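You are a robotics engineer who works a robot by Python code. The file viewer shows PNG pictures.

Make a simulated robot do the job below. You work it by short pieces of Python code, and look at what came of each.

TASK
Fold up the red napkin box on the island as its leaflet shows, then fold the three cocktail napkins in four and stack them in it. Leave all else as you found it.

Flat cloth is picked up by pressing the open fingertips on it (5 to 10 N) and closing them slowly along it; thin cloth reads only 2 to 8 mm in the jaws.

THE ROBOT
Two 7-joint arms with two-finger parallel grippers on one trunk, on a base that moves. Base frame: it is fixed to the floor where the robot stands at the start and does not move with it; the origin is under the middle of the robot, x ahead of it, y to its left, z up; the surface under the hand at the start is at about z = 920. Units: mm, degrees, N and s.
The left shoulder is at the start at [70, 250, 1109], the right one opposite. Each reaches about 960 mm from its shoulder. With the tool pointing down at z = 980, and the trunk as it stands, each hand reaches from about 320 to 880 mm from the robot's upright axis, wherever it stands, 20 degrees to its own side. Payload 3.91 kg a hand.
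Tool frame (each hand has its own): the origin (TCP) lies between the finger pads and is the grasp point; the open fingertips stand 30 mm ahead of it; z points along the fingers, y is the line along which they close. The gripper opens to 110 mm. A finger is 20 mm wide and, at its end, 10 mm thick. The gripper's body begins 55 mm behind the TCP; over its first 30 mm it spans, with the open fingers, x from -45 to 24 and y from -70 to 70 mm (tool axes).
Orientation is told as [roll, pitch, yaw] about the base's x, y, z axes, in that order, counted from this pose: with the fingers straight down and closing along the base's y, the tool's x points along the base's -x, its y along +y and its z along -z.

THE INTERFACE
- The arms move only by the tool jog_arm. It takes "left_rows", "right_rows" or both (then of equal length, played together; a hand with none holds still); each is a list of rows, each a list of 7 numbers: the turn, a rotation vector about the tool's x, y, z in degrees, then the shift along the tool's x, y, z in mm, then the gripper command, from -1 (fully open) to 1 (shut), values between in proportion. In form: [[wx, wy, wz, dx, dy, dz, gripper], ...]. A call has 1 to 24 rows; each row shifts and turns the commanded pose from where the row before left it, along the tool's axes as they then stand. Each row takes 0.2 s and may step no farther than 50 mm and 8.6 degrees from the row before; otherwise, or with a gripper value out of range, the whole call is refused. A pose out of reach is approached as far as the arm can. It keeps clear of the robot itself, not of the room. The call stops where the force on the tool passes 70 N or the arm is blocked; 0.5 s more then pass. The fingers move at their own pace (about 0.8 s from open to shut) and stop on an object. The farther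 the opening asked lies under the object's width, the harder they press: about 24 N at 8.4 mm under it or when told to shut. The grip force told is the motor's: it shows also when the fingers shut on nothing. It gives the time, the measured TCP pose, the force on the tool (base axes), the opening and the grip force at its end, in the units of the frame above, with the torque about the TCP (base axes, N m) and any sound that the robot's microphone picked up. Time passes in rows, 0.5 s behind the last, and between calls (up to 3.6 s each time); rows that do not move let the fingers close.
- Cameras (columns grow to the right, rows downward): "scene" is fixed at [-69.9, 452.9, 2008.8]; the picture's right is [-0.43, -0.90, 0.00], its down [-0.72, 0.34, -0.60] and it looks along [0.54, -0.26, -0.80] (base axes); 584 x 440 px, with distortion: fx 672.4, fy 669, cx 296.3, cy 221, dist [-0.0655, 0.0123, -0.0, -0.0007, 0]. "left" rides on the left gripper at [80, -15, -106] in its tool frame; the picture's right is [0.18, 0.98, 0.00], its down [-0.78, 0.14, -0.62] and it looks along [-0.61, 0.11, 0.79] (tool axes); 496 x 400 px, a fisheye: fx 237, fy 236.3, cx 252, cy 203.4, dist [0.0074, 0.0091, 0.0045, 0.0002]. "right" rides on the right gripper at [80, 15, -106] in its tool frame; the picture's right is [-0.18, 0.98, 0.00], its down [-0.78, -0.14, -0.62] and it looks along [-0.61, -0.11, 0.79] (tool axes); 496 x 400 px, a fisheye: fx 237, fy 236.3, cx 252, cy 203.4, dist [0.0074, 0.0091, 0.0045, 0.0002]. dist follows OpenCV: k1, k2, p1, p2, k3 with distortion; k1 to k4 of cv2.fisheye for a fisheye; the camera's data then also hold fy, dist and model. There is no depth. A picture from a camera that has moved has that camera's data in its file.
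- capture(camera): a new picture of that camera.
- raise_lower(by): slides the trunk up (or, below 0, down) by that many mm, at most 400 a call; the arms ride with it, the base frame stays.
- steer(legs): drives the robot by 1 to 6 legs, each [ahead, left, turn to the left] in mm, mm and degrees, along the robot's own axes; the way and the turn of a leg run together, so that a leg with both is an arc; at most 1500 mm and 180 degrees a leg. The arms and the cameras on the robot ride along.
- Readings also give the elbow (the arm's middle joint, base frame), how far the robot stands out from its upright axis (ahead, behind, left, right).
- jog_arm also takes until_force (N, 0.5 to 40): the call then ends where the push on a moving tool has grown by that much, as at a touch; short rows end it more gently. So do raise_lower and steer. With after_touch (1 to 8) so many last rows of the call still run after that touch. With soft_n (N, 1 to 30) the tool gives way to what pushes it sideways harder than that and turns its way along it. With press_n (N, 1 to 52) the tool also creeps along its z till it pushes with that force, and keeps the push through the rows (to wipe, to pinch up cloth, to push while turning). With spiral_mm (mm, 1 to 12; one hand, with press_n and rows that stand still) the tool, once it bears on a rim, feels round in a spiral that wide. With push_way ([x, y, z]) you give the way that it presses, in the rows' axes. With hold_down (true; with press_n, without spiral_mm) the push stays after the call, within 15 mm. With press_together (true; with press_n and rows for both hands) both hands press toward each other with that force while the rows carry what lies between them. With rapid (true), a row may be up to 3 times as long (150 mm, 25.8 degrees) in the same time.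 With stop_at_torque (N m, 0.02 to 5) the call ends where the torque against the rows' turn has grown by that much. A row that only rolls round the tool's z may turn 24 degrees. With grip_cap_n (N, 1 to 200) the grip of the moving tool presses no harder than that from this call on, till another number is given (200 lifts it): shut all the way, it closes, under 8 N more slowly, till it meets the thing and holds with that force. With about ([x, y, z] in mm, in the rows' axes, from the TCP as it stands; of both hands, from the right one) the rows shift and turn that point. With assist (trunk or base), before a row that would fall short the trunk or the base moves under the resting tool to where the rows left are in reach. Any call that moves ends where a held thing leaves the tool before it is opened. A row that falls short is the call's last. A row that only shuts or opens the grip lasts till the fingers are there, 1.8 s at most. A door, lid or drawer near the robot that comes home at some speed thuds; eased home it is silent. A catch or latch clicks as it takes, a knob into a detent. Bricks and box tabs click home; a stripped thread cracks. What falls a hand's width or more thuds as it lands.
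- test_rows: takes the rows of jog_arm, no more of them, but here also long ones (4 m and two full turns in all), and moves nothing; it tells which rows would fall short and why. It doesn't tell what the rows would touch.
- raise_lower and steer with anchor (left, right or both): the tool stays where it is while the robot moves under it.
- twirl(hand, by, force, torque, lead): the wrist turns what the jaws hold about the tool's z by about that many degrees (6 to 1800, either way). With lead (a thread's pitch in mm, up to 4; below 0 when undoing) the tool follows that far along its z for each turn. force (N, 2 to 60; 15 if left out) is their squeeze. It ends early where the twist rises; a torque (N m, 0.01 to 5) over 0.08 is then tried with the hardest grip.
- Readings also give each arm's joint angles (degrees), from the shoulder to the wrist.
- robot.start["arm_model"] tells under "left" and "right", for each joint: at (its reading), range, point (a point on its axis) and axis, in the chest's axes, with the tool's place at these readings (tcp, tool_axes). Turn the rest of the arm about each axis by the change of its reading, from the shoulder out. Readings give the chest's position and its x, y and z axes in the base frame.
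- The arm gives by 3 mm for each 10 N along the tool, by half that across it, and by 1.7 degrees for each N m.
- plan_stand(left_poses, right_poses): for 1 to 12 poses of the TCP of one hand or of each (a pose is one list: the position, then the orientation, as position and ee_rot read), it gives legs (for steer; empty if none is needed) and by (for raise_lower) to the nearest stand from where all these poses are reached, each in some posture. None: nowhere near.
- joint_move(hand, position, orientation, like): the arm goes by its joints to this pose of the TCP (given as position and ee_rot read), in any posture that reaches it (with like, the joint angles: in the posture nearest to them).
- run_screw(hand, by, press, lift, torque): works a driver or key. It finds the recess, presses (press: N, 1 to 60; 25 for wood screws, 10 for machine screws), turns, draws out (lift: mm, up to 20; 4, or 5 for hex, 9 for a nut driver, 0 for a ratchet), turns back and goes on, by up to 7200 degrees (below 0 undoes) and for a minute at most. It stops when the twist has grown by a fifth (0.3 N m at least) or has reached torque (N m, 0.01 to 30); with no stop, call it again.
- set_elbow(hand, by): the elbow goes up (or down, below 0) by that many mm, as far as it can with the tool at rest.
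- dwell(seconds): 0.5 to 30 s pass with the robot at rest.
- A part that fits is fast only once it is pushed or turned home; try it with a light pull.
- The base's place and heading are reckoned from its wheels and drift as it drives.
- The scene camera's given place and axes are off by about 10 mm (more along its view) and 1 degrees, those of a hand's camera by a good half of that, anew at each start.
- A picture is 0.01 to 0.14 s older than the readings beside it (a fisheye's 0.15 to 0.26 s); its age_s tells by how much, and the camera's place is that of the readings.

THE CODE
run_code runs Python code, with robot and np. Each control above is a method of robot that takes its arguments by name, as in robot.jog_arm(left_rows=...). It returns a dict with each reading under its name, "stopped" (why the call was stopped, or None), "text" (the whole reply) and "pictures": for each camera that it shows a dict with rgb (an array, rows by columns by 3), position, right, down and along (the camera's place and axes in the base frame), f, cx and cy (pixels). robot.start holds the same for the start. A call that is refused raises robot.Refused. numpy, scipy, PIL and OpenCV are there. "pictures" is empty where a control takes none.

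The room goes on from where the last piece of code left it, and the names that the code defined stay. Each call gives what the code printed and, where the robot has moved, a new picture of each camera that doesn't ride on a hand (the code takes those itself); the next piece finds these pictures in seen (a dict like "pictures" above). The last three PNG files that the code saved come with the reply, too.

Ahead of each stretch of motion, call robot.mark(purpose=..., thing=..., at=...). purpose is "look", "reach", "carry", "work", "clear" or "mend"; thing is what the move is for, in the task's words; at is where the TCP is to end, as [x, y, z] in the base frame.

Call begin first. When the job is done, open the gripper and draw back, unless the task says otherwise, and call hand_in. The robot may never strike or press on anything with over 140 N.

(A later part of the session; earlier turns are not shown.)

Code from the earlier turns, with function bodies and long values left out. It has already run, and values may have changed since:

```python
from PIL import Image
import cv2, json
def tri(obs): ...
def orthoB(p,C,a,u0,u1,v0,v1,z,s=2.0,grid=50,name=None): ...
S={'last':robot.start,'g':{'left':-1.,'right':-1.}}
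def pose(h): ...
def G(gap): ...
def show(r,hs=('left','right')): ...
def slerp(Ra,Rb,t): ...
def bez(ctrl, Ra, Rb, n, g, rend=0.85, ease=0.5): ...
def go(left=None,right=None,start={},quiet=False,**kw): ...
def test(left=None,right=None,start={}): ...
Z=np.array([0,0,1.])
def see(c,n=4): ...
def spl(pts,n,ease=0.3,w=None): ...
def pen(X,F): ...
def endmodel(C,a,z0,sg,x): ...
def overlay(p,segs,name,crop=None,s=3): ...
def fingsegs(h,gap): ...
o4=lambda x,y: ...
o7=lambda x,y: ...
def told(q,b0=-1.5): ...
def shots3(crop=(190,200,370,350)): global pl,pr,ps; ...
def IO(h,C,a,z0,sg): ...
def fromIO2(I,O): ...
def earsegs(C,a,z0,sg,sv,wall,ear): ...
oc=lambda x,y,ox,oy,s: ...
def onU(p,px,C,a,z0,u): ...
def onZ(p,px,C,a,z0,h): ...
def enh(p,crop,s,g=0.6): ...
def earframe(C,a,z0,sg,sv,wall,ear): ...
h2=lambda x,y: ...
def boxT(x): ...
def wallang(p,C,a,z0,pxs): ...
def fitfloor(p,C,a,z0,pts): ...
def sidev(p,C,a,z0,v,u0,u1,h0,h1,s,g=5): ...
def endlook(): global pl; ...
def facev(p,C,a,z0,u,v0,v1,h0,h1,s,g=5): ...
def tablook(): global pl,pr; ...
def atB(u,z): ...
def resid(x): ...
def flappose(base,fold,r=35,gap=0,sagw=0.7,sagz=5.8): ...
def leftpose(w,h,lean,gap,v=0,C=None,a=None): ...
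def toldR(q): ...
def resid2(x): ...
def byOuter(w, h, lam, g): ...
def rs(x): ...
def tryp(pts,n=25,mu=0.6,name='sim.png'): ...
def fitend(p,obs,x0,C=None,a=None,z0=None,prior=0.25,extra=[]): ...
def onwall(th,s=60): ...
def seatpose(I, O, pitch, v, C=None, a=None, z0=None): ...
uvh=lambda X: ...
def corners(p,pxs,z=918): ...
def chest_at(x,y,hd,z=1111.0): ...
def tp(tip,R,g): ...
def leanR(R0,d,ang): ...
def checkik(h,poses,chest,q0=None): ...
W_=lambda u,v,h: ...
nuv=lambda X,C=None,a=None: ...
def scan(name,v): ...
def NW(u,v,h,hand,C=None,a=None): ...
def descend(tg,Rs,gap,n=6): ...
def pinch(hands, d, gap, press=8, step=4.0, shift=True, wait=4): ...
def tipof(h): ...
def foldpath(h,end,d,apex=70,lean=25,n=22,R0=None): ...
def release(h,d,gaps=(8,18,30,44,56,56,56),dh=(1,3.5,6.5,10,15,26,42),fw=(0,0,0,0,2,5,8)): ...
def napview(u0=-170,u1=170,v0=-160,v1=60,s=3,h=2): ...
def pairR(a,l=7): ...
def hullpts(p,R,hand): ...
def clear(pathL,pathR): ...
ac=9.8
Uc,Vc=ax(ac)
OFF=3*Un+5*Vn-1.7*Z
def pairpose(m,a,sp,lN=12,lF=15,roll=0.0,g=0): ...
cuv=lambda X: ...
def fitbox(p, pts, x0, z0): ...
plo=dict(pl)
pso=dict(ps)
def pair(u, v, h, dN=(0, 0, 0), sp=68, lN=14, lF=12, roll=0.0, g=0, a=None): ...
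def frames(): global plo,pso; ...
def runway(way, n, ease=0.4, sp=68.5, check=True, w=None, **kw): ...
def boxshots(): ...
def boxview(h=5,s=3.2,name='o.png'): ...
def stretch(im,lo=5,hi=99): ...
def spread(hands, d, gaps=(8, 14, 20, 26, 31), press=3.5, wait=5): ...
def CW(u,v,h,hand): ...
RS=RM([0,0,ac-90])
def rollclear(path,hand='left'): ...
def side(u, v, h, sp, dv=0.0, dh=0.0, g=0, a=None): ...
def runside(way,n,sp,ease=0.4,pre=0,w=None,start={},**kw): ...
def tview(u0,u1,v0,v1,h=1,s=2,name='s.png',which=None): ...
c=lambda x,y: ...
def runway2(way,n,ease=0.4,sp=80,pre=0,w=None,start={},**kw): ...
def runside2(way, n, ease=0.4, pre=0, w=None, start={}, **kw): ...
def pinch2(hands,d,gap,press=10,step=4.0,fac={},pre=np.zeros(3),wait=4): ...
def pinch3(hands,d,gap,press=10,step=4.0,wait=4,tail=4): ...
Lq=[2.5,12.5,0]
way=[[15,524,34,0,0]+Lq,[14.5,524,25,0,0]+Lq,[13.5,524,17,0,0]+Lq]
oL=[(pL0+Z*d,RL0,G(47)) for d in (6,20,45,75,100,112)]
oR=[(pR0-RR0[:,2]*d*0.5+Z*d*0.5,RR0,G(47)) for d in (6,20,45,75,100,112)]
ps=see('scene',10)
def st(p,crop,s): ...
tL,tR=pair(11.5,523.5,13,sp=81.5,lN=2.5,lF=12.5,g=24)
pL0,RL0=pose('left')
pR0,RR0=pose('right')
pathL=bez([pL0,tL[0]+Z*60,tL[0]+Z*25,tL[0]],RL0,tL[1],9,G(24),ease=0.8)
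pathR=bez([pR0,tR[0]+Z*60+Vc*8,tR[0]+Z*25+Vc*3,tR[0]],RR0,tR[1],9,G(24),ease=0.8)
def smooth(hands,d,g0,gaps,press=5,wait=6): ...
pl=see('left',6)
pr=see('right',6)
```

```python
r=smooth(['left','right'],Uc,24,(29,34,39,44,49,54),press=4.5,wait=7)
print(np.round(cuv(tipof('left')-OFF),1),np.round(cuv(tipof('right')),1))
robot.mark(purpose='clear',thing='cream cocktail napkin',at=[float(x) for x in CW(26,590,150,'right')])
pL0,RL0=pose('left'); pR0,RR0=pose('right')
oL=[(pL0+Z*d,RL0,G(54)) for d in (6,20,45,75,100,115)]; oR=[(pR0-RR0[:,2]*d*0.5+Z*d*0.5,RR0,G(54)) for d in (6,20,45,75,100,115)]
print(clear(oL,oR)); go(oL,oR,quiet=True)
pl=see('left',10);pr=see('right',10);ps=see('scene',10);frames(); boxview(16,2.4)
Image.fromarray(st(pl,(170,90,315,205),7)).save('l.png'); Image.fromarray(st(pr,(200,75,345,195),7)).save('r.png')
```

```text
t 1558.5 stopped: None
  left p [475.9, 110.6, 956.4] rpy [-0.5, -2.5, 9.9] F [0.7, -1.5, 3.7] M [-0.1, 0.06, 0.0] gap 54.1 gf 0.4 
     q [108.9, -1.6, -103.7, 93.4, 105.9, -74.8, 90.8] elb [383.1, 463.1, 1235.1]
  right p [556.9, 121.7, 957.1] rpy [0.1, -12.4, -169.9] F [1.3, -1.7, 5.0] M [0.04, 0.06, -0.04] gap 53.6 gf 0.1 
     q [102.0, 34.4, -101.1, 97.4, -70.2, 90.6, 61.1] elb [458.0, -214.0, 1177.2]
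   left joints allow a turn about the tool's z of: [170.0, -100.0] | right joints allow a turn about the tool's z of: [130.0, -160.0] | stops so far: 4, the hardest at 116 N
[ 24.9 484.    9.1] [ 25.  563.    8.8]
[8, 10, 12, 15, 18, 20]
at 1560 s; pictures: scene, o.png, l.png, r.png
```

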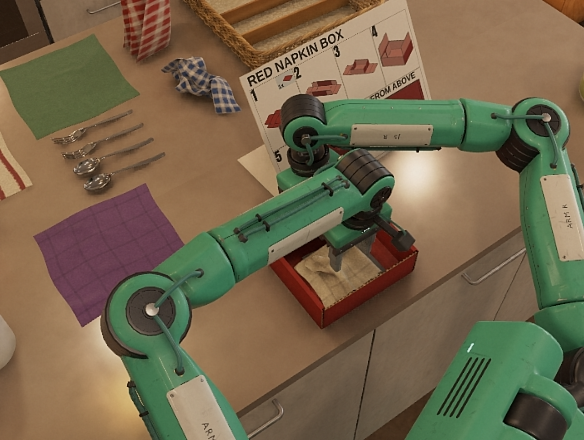

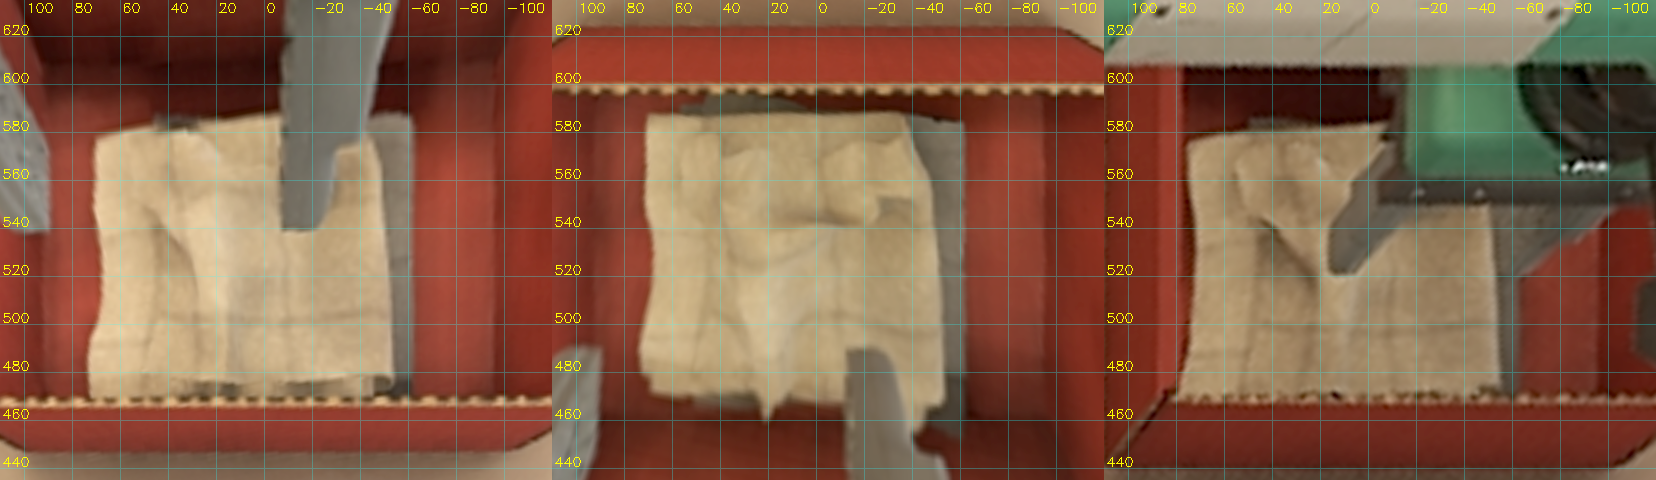

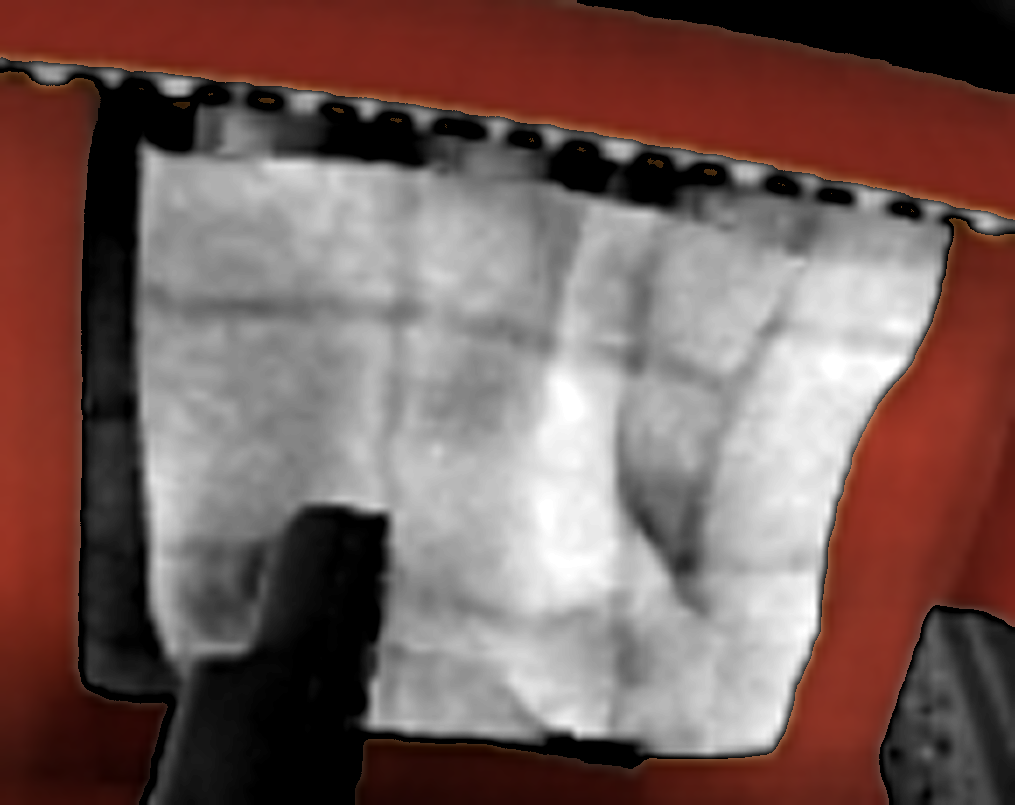

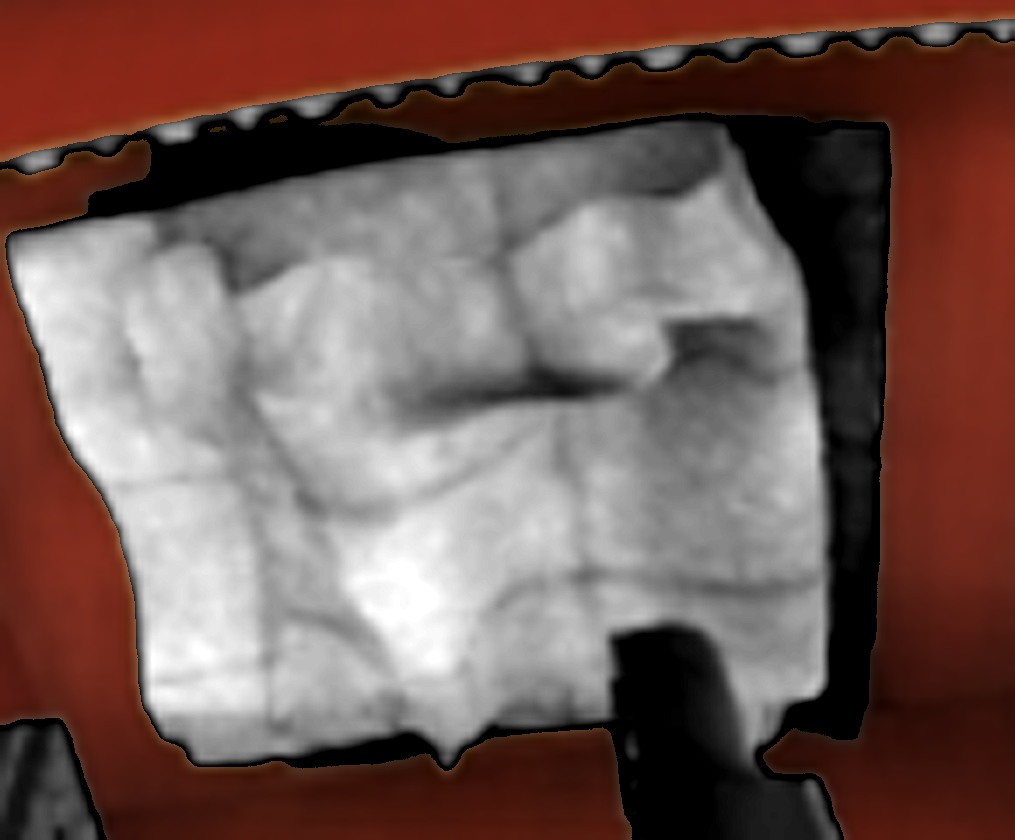

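```python
pL0,RL0=pose('left'); pR0,RR0=pose('right')
RSl=leanR(RS,-Uc,4)
tL=tp(CW(446,724,32,'left'),RSl,30); tR=tp(CW(224,722,32,'right'),RS,30)
pathL=bez([pL0,pL0+Uc*230+Z*10-Vc*10,tL[0]+Z*45-Vc*130-Uc*15,tL[0]],RL0,RSl,21,G(30),rend=0.85,ease=0.6)
pathR=bez([pR0,pR0+Uc*90+Z*15+Vc*25,tR[0]+Z*60-Uc*25-Vc*20,tR[0]],RR0,RS,21,G(30),rend=1,ease=0.7)
pathR=[(p,slerp(RR0,RS,np.clip((i+1-5)/14,0,1)),g) for i,(p,R,g) in enumerate(pathR)]
c_=clear(pathL,pathR); rc=rollclear(pathL); print(c_,rc); t=test(pathL,pathR)['text']
print([np.round(cuv(p[0]+30*p[1][:,2])).astype(int).tolist() for p in pathR])
if min(c_)>=12 and min(rc)>=18 and 'every row is in reach' in t:
    robot.mark(purpose='reach',thing='purple cocktail napkin',at=[float(x) for x in tR[0]-Z*30])
    go(pathL,pathR); shots3((230,190,430,350)); frames()
    print(np.round(cuv(tipof('left')-OFF)),np.round(cuv(tipof('right'))))
    a=orthoB(plo,np.zeros(3),ac,390,500,670,790,920,4,20); b=orthoB(pr,np.zeros(3),ac,180,290,670,790,920,4,20)
    Image.fromarray(np.hstack([a,b])).save('o.png'); Image.fromarray(enh(ps,(255,175,435,340),6,0.8)).save('s.png')
```

```text
[20, 22, 26, 31, 39, 40, 38, 41, 49, 60, 70, 75, 76, 75, 77, 69, 60, 58, 61, 61, 61] [513, 498, 481, 461, 439, 413, 384, 353, 321, 288, 256, 225, 195, 168, 145, 111, 81, 57, 42, 32, 26]
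every row is in reach
[[31, 577, 122], [38, 579, 123], [47, 582, 124], [57, 587, 124], [69, 593, 124], [82, 600, 123], [95, 608, 121], [108, 618, 119], [121, 628, 115], [134, 638, 111], [147, 650, 105], [160, 661, 99], [171, 671, 91], [182, 682, 84], [192, 691, 75], [200, 700, 67], [208, 707, 58], [214, 713, 50], [219, 718, 43], [222, 720, 36], [224, 722, 32]]
t 1565.6 stopped: None
  left p [642.3, 564.8, 979.3] rpy [0.1, 4.0, -80.2] F [0.5, -0.4, -0.3] M [0.03, 0.07, 0.01] gap 29.9 gf 0.1 
     q [99.8, 34.8, -97.6, 71.3, 94.7, -92.8, -54.3] elb [298.0, 693.8, 1166.0]
  right p [673.8, 344.1, 980.2] rpy [-0.2, 0.0, -80.4] F [0.8, 0.3, -0.3] M [-0.03, 0.11, -0.03] gap 29.8 gf 0.1 
     q [97.3, -0.2, -93.4, 52.0, -82.2, 91.7, -37.4] elb [479.0, 24.1, 1159.9]
   left joints allow a turn about the tool's z of: [110.0, -230.0] | right joints allow a turn about the tool's z of: [210.0, -130.0] | stops so far: 4, the hardest at 116 N
[446. 724.  32.] [224. 722.  31.]
at 1566 s; pictures: scene, r.png, o.png, s.png
```

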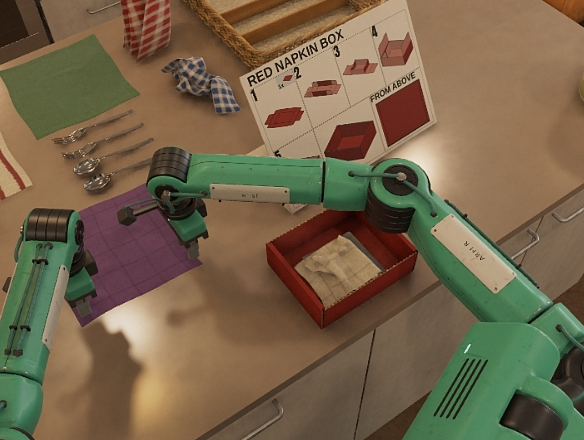

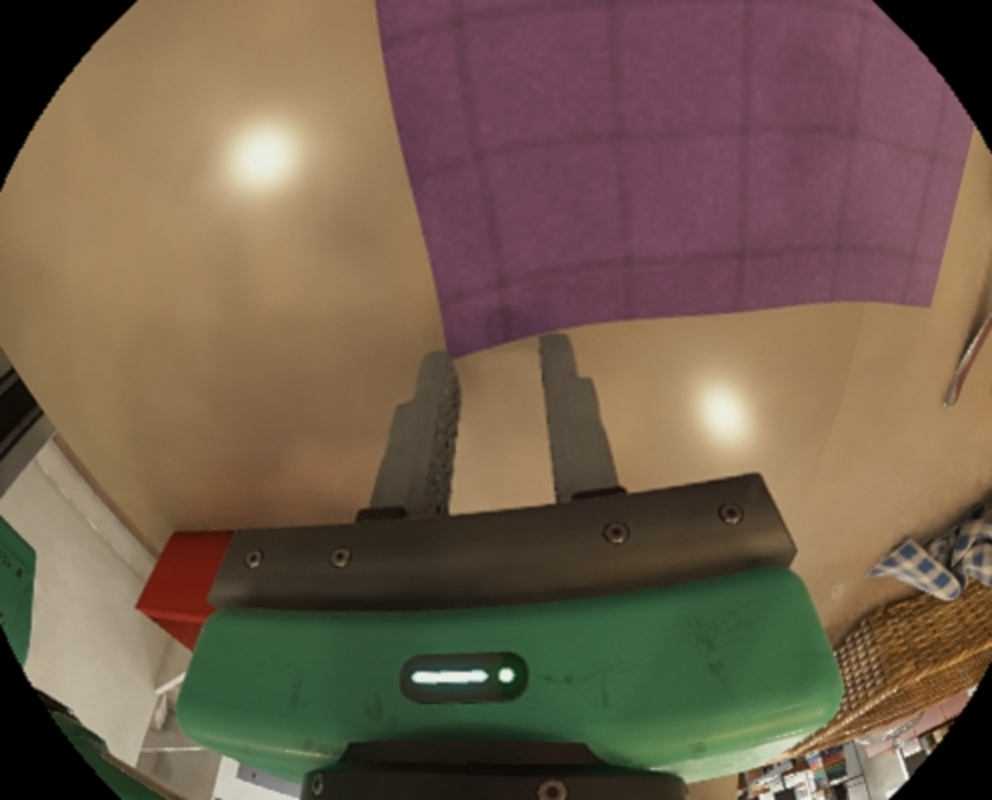

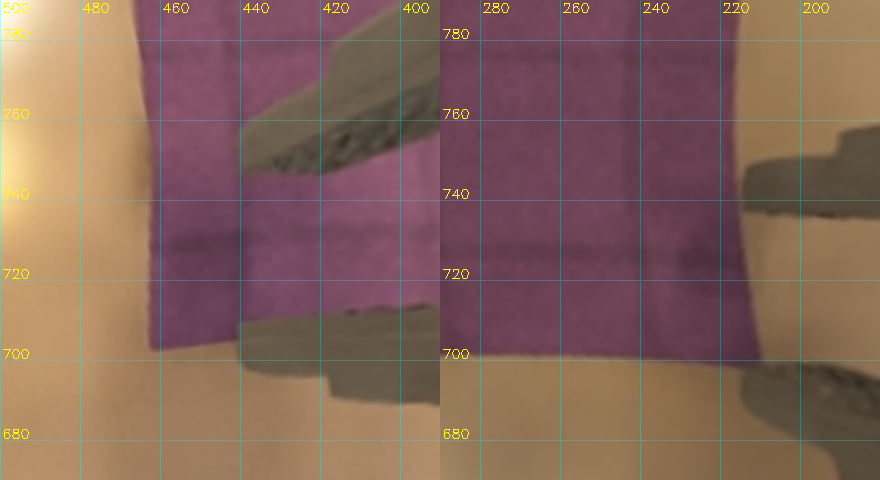

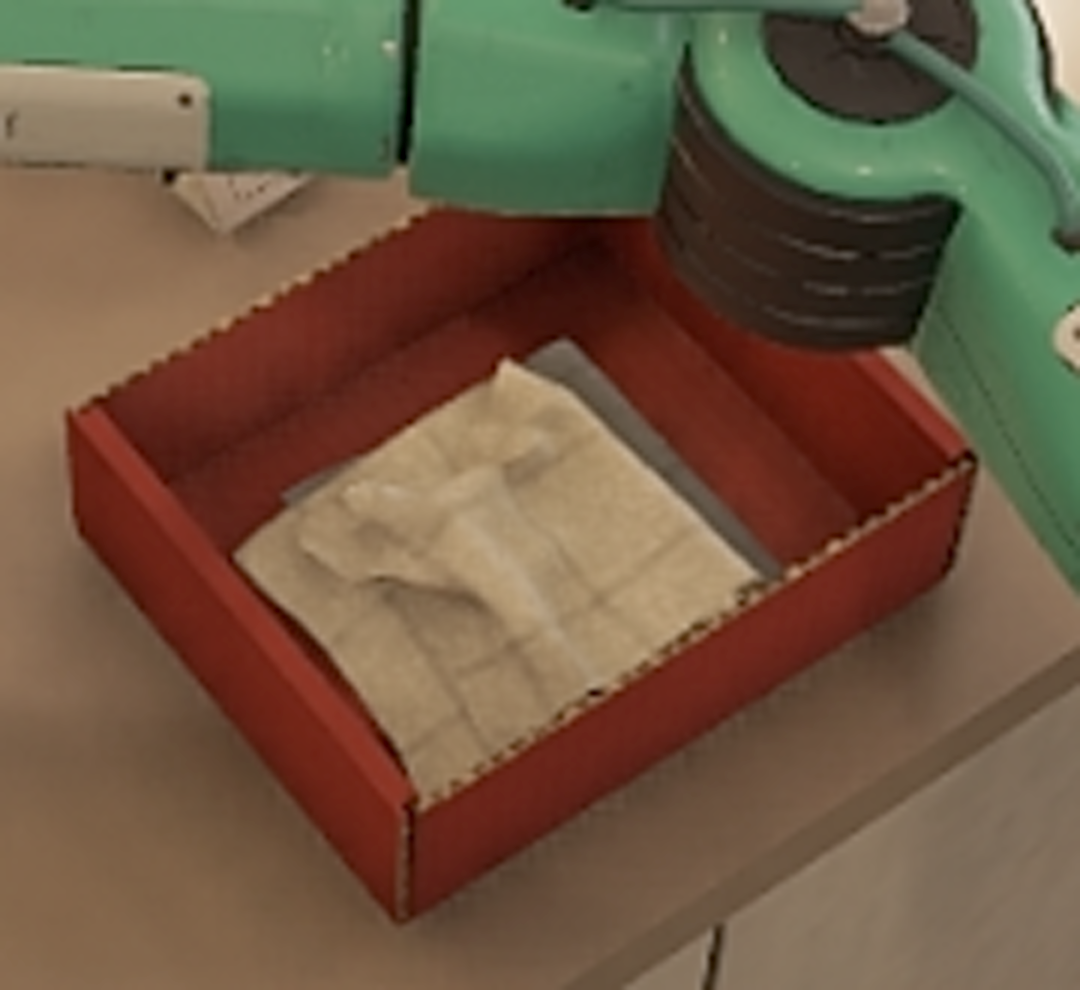

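```python
ps=see('scene',16);frames()
Image.fromarray(st(ps,(288,228,392,312),11)).save('s.png')
o=orthoB(pso,np.zeros(3),ac,-80,100,450,610,919+14,6,20); Image.fromarray(o).save('o.png')
```

```text
at 1566 s; pictures: s.png, o.png
```

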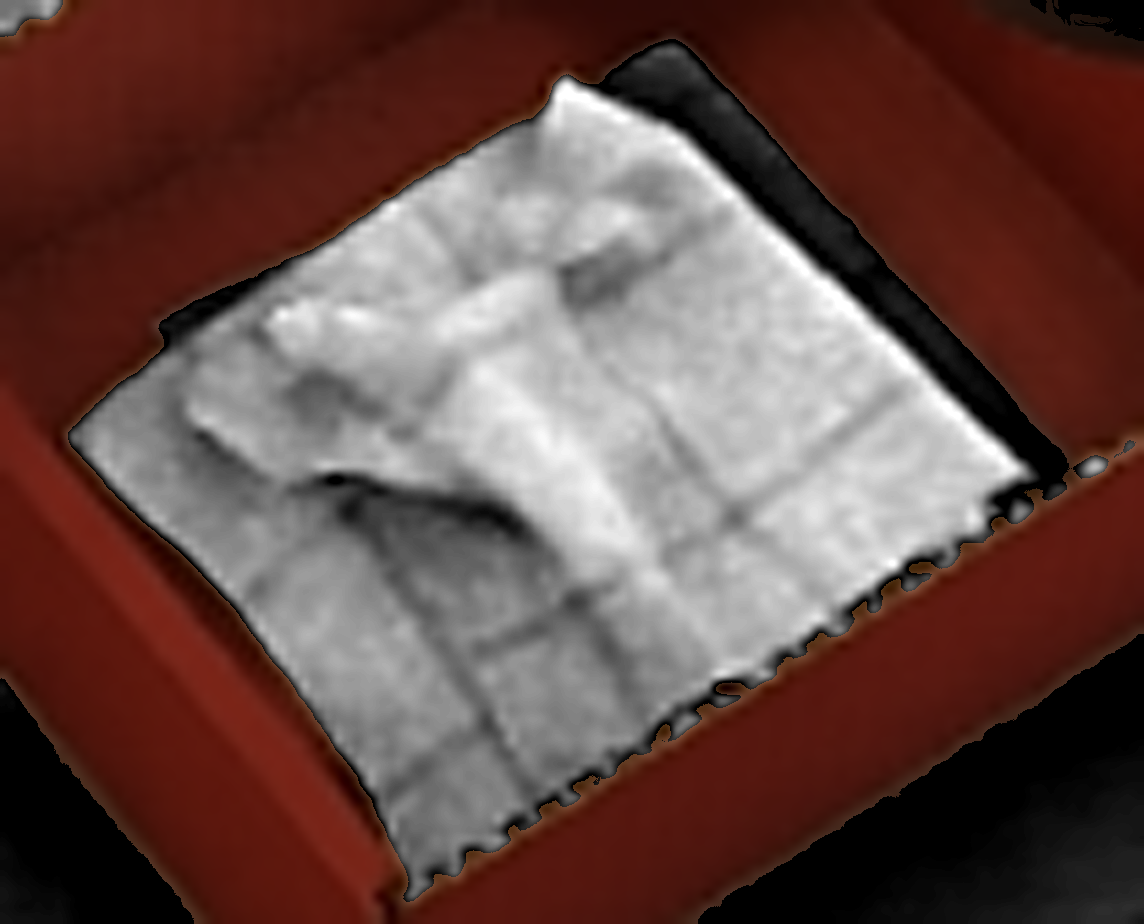

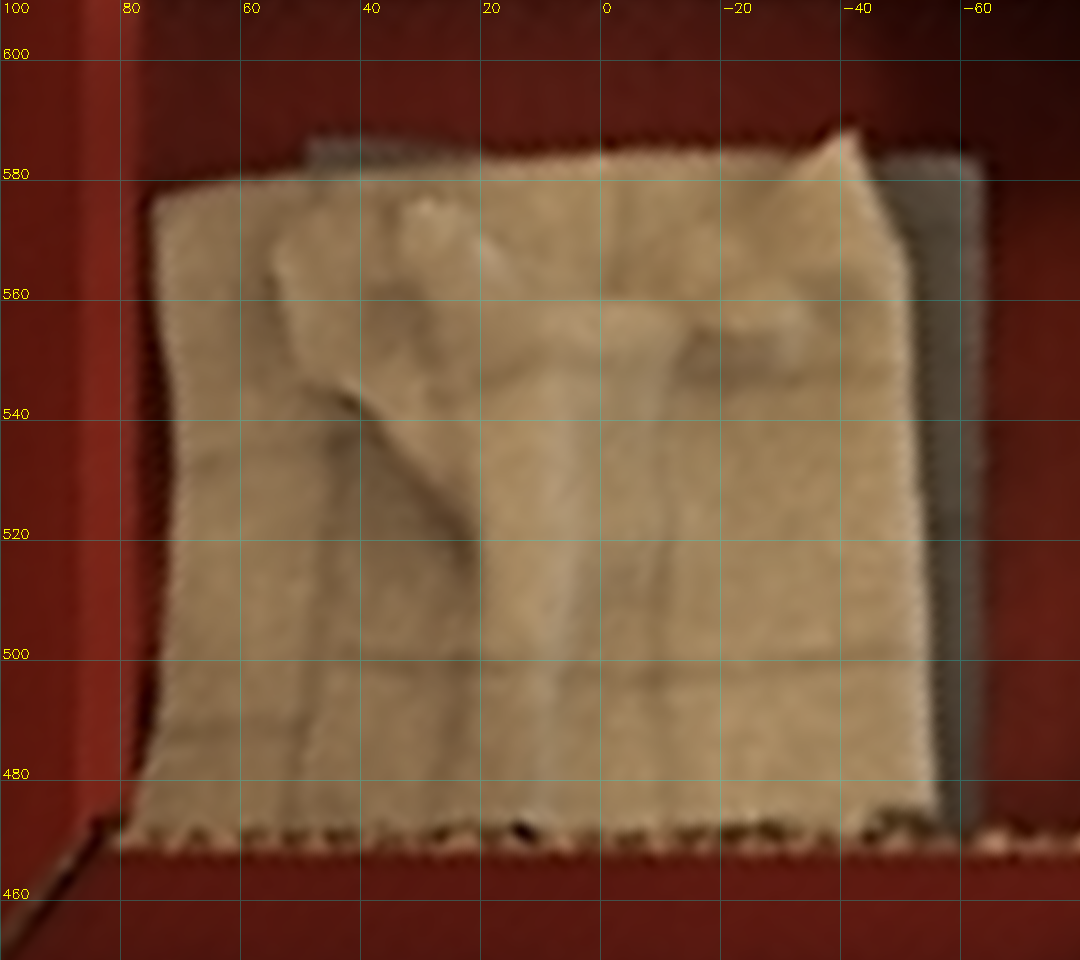

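```python
e=tp(CW(447,729,3,'left'),RSl,30); print(rollclear([e,(e[0]+Vc*14,e[1],0)]))
descend({'left':CW(447,729,3,'left'),'right':CW(224,724.5,3,'right')},{'left':RSl,'right':RS},30,n=4)
r=pinch3(['left','right'],Vc,30,press=10,tail=3)
a=cuv(tipof('left')-OFF); b=cuv(tipof('right')); print(np.round(a,1),np.round(b,1))
shots3((0,150,260,360)); frames()
```

```text
[24, 22]
t 1569.8 stopped: None
  left p [658.8, 568.0, 948.1] rpy [0.3, 4.0, -80.4] F [-2.6, -0.7, 11.4] M [-0.06, 0.15, -0.02] gap 1.9 gf 24.1 
     q [96.7, 32.6, -98.1, 66.5, 93.4, -90.0, -56.9] elb [310.2, 682.1, 1148.9]
  right p [688.1, 346.4, 950.5] rpy [0.0, -0.2, -79.8] F [-1.1, -1.0, 8.3] M [-0.06, 0.09, -0.04] gap 1.9 gf 24.1 
     q [94.6, -2.3, -94.6, 46.7, -83.6, 89.7, -41.3] elb [477.2, 38.8, 1141.8]
   left joints allow a turn about the tool's z of: [110.0, -230.0] | right joints allow a turn about the tool's z of: [210.0, -130.0] | stops so far: 4, the hardest at 116 N
[446.8 741.    0.9] [224.1 737.    1.5]
at 1570 s; pictures: scene, l.png, r.png, s.png
```

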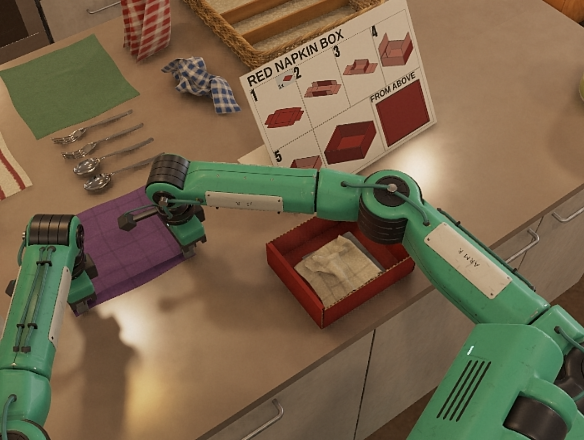

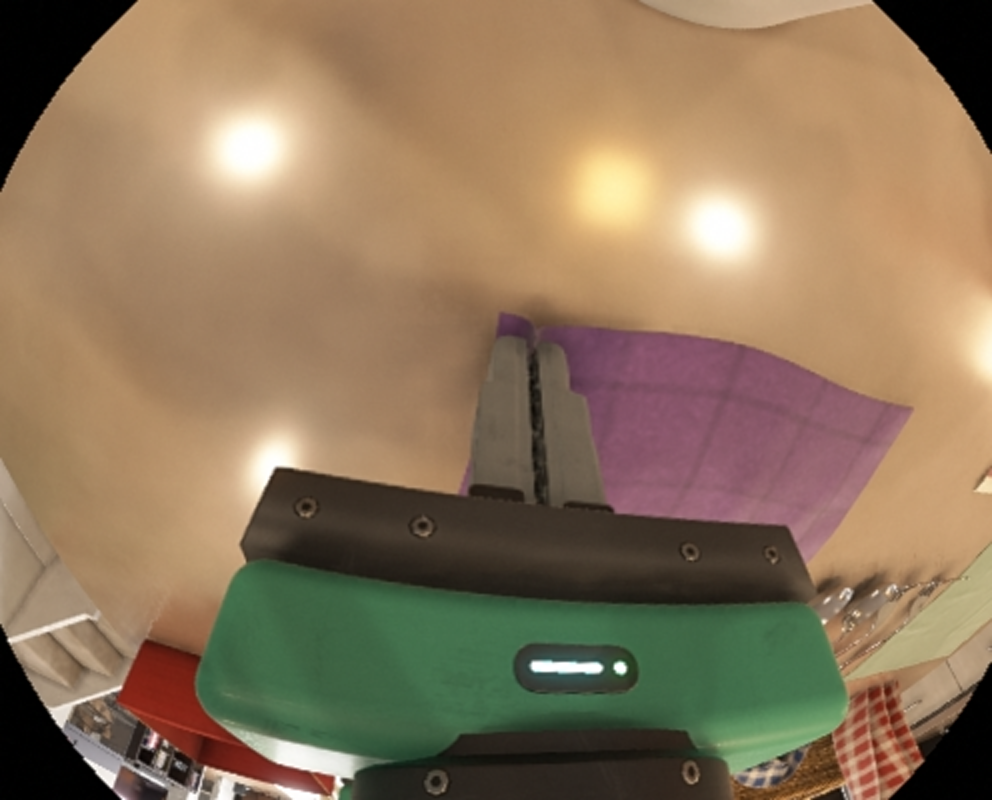

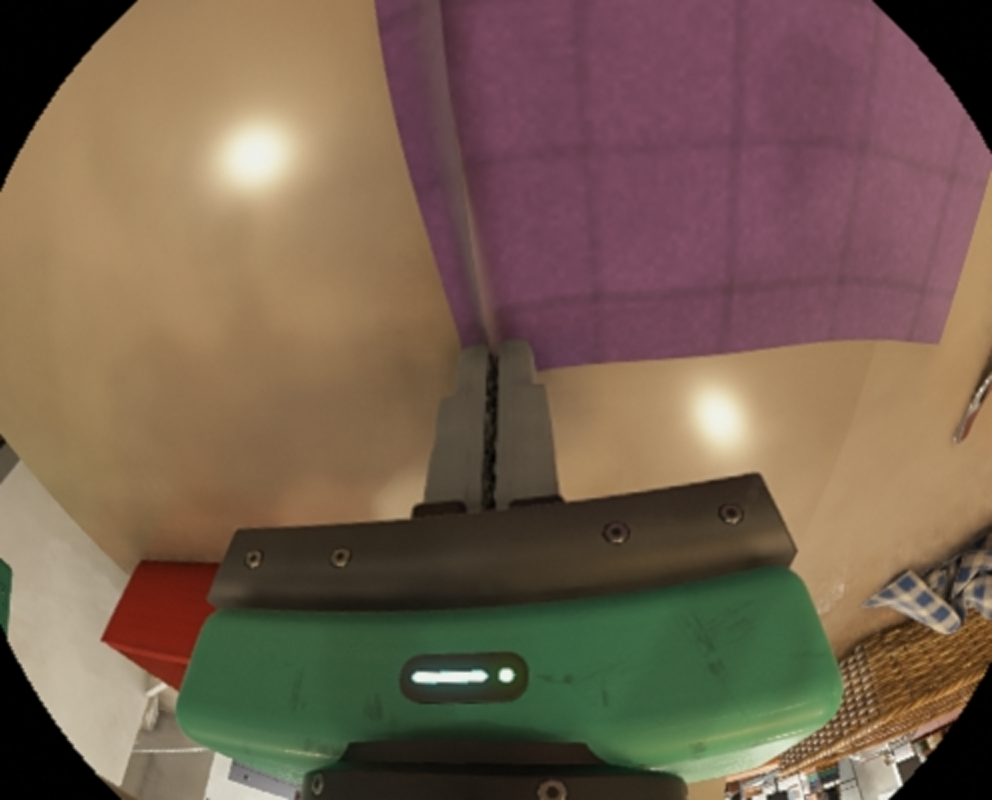

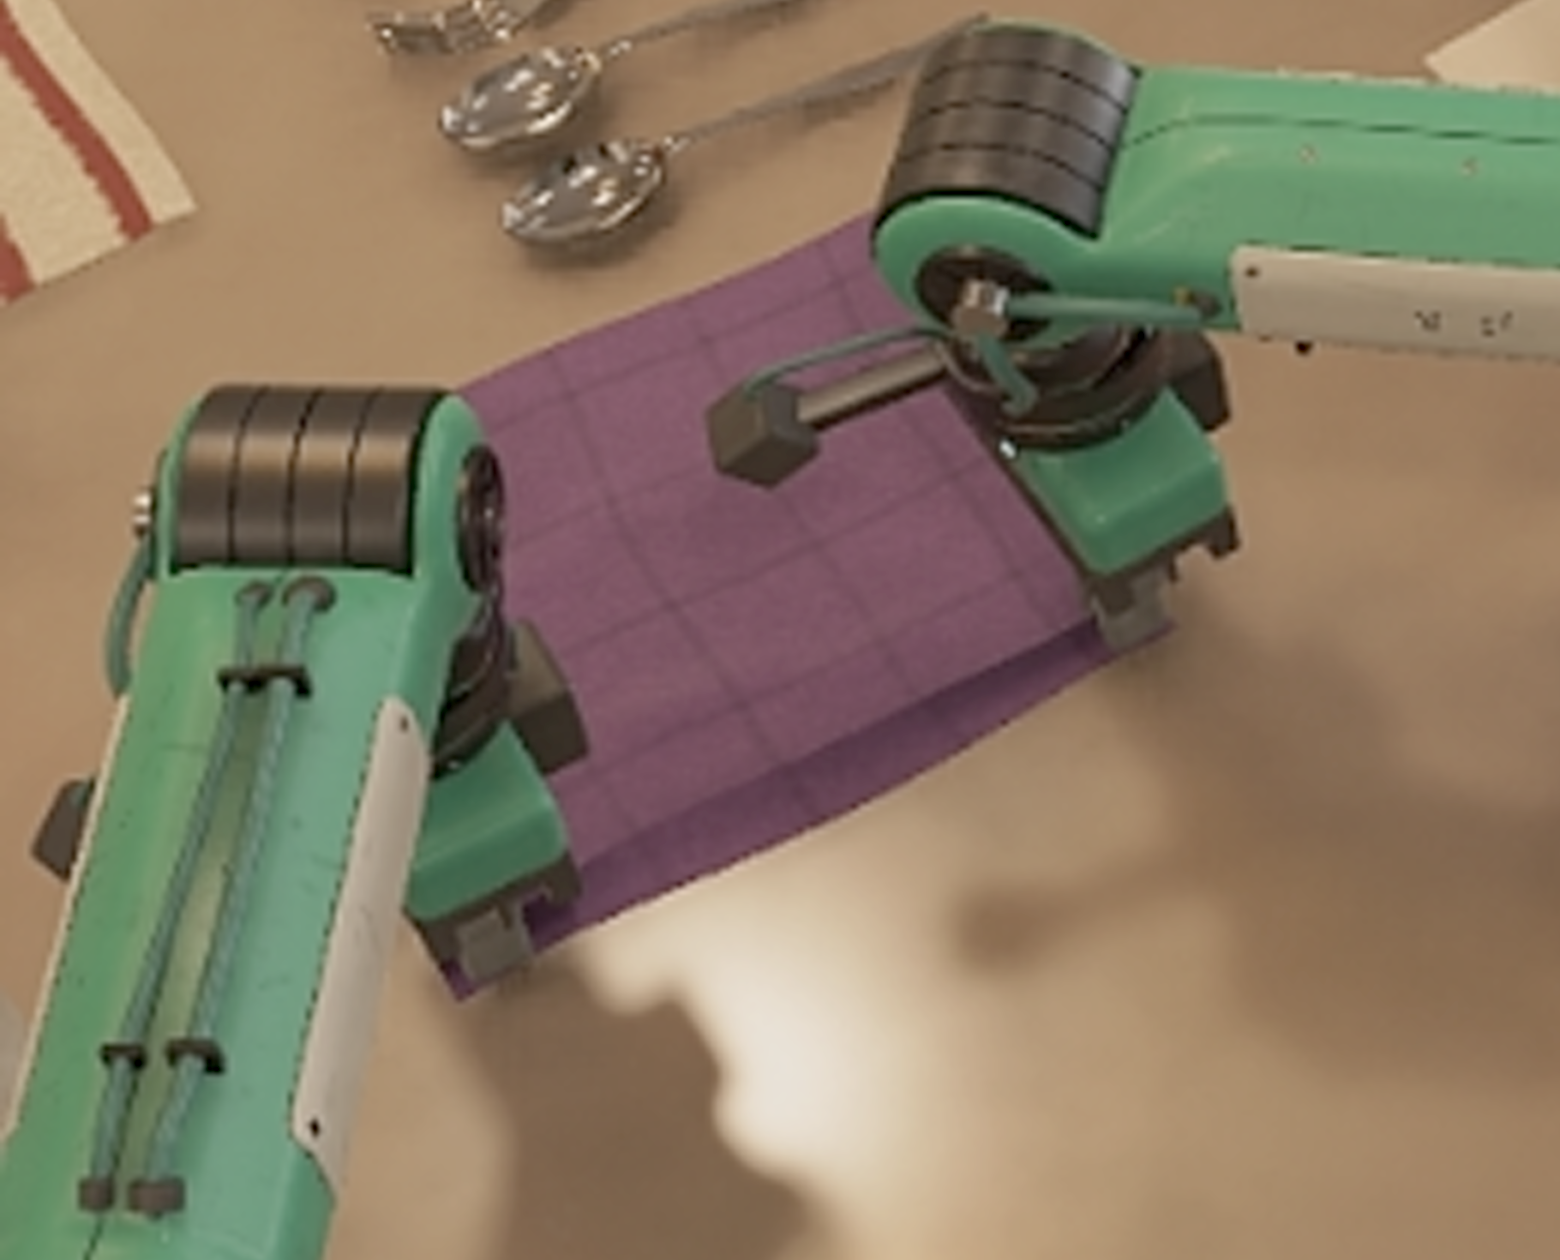

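```python
sp_=a[0]-b[0]
way=[[335.5,739,1,4,0,sp_],[324,722,55,3,0,sp_],[306,645,150,1,0,sp_],[298,545,215,0,0,sp_],[297,474,232,0,0,sp_]]
pp=spl(way,24,0.75); prs=[side(q[0],q[1],q[2],q[5],q[3],q[4]) for q in pp]
pL_=[]
for i,(A,B) in enumerate(prs):
    R_=slerp(RSl,RS,np.clip((i+1-5)/10,0,1)); tip=A[0]+30*A[1][:,2]; pL_.append(tp(tip,R_,0))
pR_=[B for A,B in prs]
rc=rollclear(pL_); t=test(pL_,pR_)['text']; print(min(rc),min(clear(pL_,pR_)))
if min(rc)>=18 and 'every row is in reach' in t:
    robot.mark(purpose='carry',thing='purple cocktail napkin',at=[float(x) for x in pR_[-1][0]])
    r=go(pL_,pR_); shots3(); frames(); Image.fromarray(enh(ps,(120,220,330,420),5,1.0)).save('s.png')
```

```text
every row is in reach
24 62
t 1575.0 stopped: None
  left p [404.9, 487.6, 1174.9] rpy [-0.1, 0.1, -80.0] F [0.6, -0.4, -0.2] M [0.03, 0.09, 0.0] gap 1.9 gf 23.6 
     q [122.2, 50.6, -89.4, 109.9, 118.5, -106.4, -26.5] elb [176.9, 758.1, 1255.0]
  right p [436.2, 263.9, 1174.7] rpy [0.1, 0.2, -80.4] F [0.6, 0.3, 0.0] M [-0.01, 0.08, -0.03] gap 1.9 gf 23.6 
     q [118.0, 17.0, -83.8, 98.0, -61.3, 99.3, -4.7] elb [446.0, -102.9, 1294.9]
   left joints allow a turn about the tool's z of: [150.0, -220.0] | right joints allow a turn about the tool's z of: [220.0, -170.0] | stops so far: 4, the hardest at 116 N
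at 1575 s; pictures: scene, l.png, r.png, s.png
```

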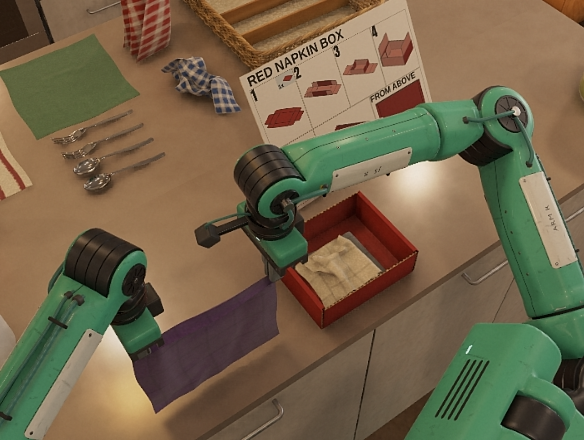

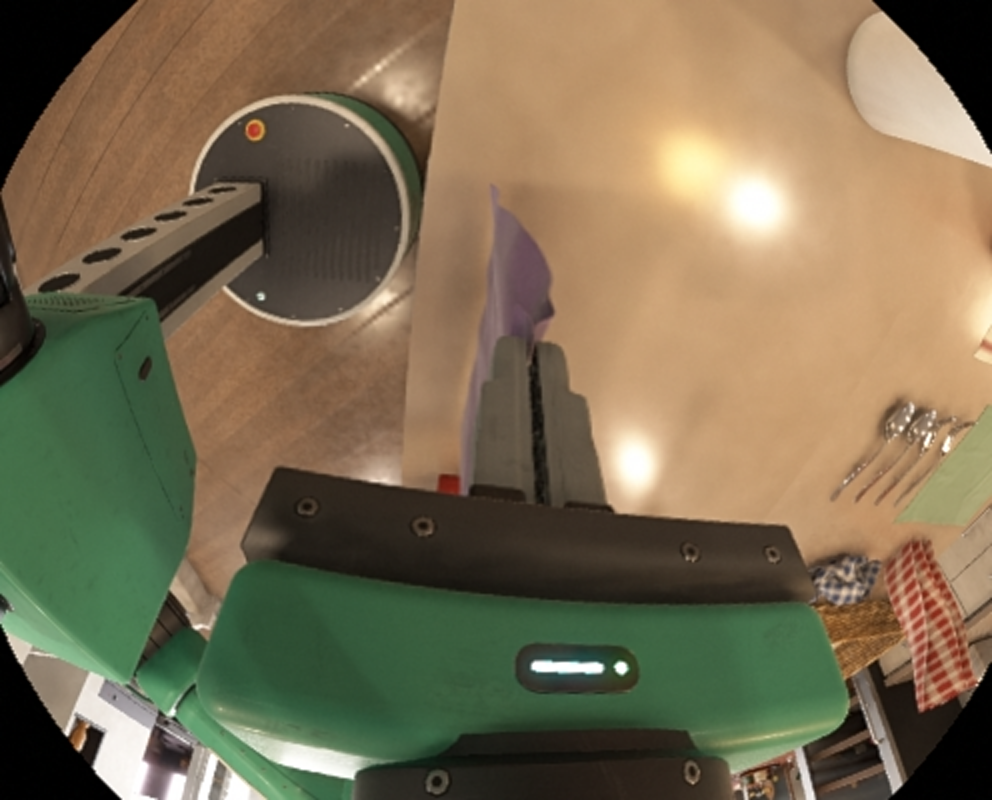

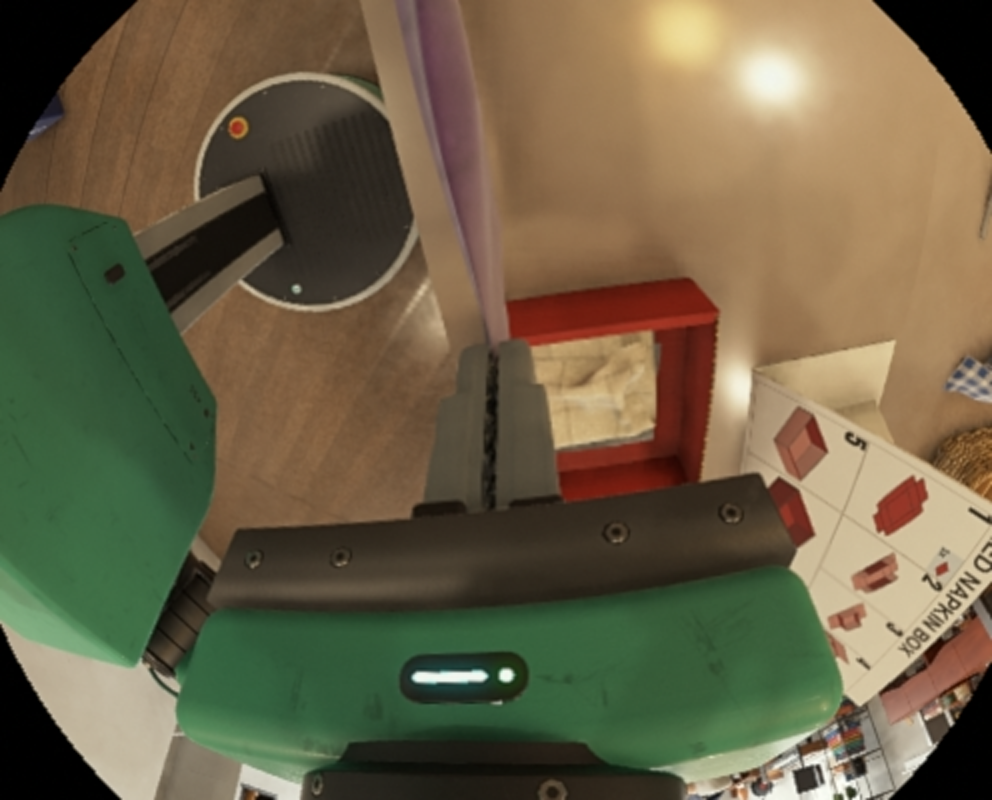

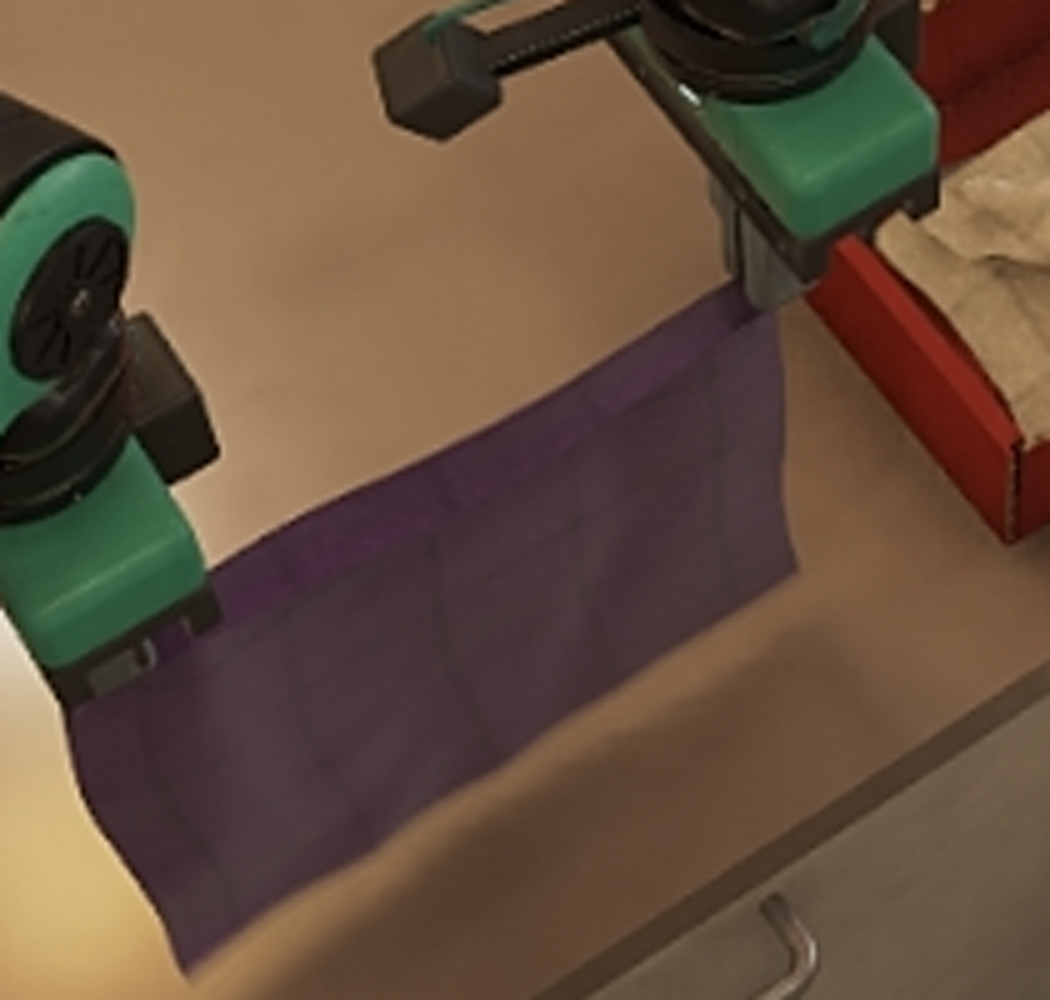

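```python
robot.mark(purpose='work',thing='purple cocktail napkin',at=[float(x) for x in CW(186,607,122,'right')])
way=[[297,475,228,0,0,sp_],[297,486,203,0,0,223],[297,521,170,0,0,223],[297,572,124,0,0,223],[297,606,92,0,0,223]]
r=runside2(way,16,ease=0.5)
shots3(); frames(); tview(150,450,440,660,h=1,s=1.8,name='s.png')
```

```text
t 1579.1 stopped: None
  left p [530.9, 508.4, 1038.8] rpy [0.1, 0.0, -80.0] F [0.7, -0.2, -0.3] M [0.02, 0.11, 0.01] gap 1.9 gf 24.2 
     q [107.9, 44.6, -96.8, 96.9, 103.0, -94.0, -38.0] elb [239.0, 738.9, 1200.0]
  right p [564.5, 285.6, 1041.2] rpy [0.2, 0.0, -80.3] F [0.4, 0.4, -0.1] M [-0.03, 0.04, -0.03] gap 1.9 gf 23.7 
     q [105.8, 14.3, -93.4, 84.8, -75.3, 91.8, -19.3] elb [477.8, -77.9, 1215.9]
   left joints allow a turn about the tool's z of: [130.0, -210.0] | right joints allow a turn about the tool's z of: [220.0, -150.0] | stops so far: 4, the hardest at 116 N
tips [408. 605.  92.] [185. 605.  92.] gaps 1.9 1.9 None
at 1579 s; pictures: scene, l.png, r.png, s.png
```

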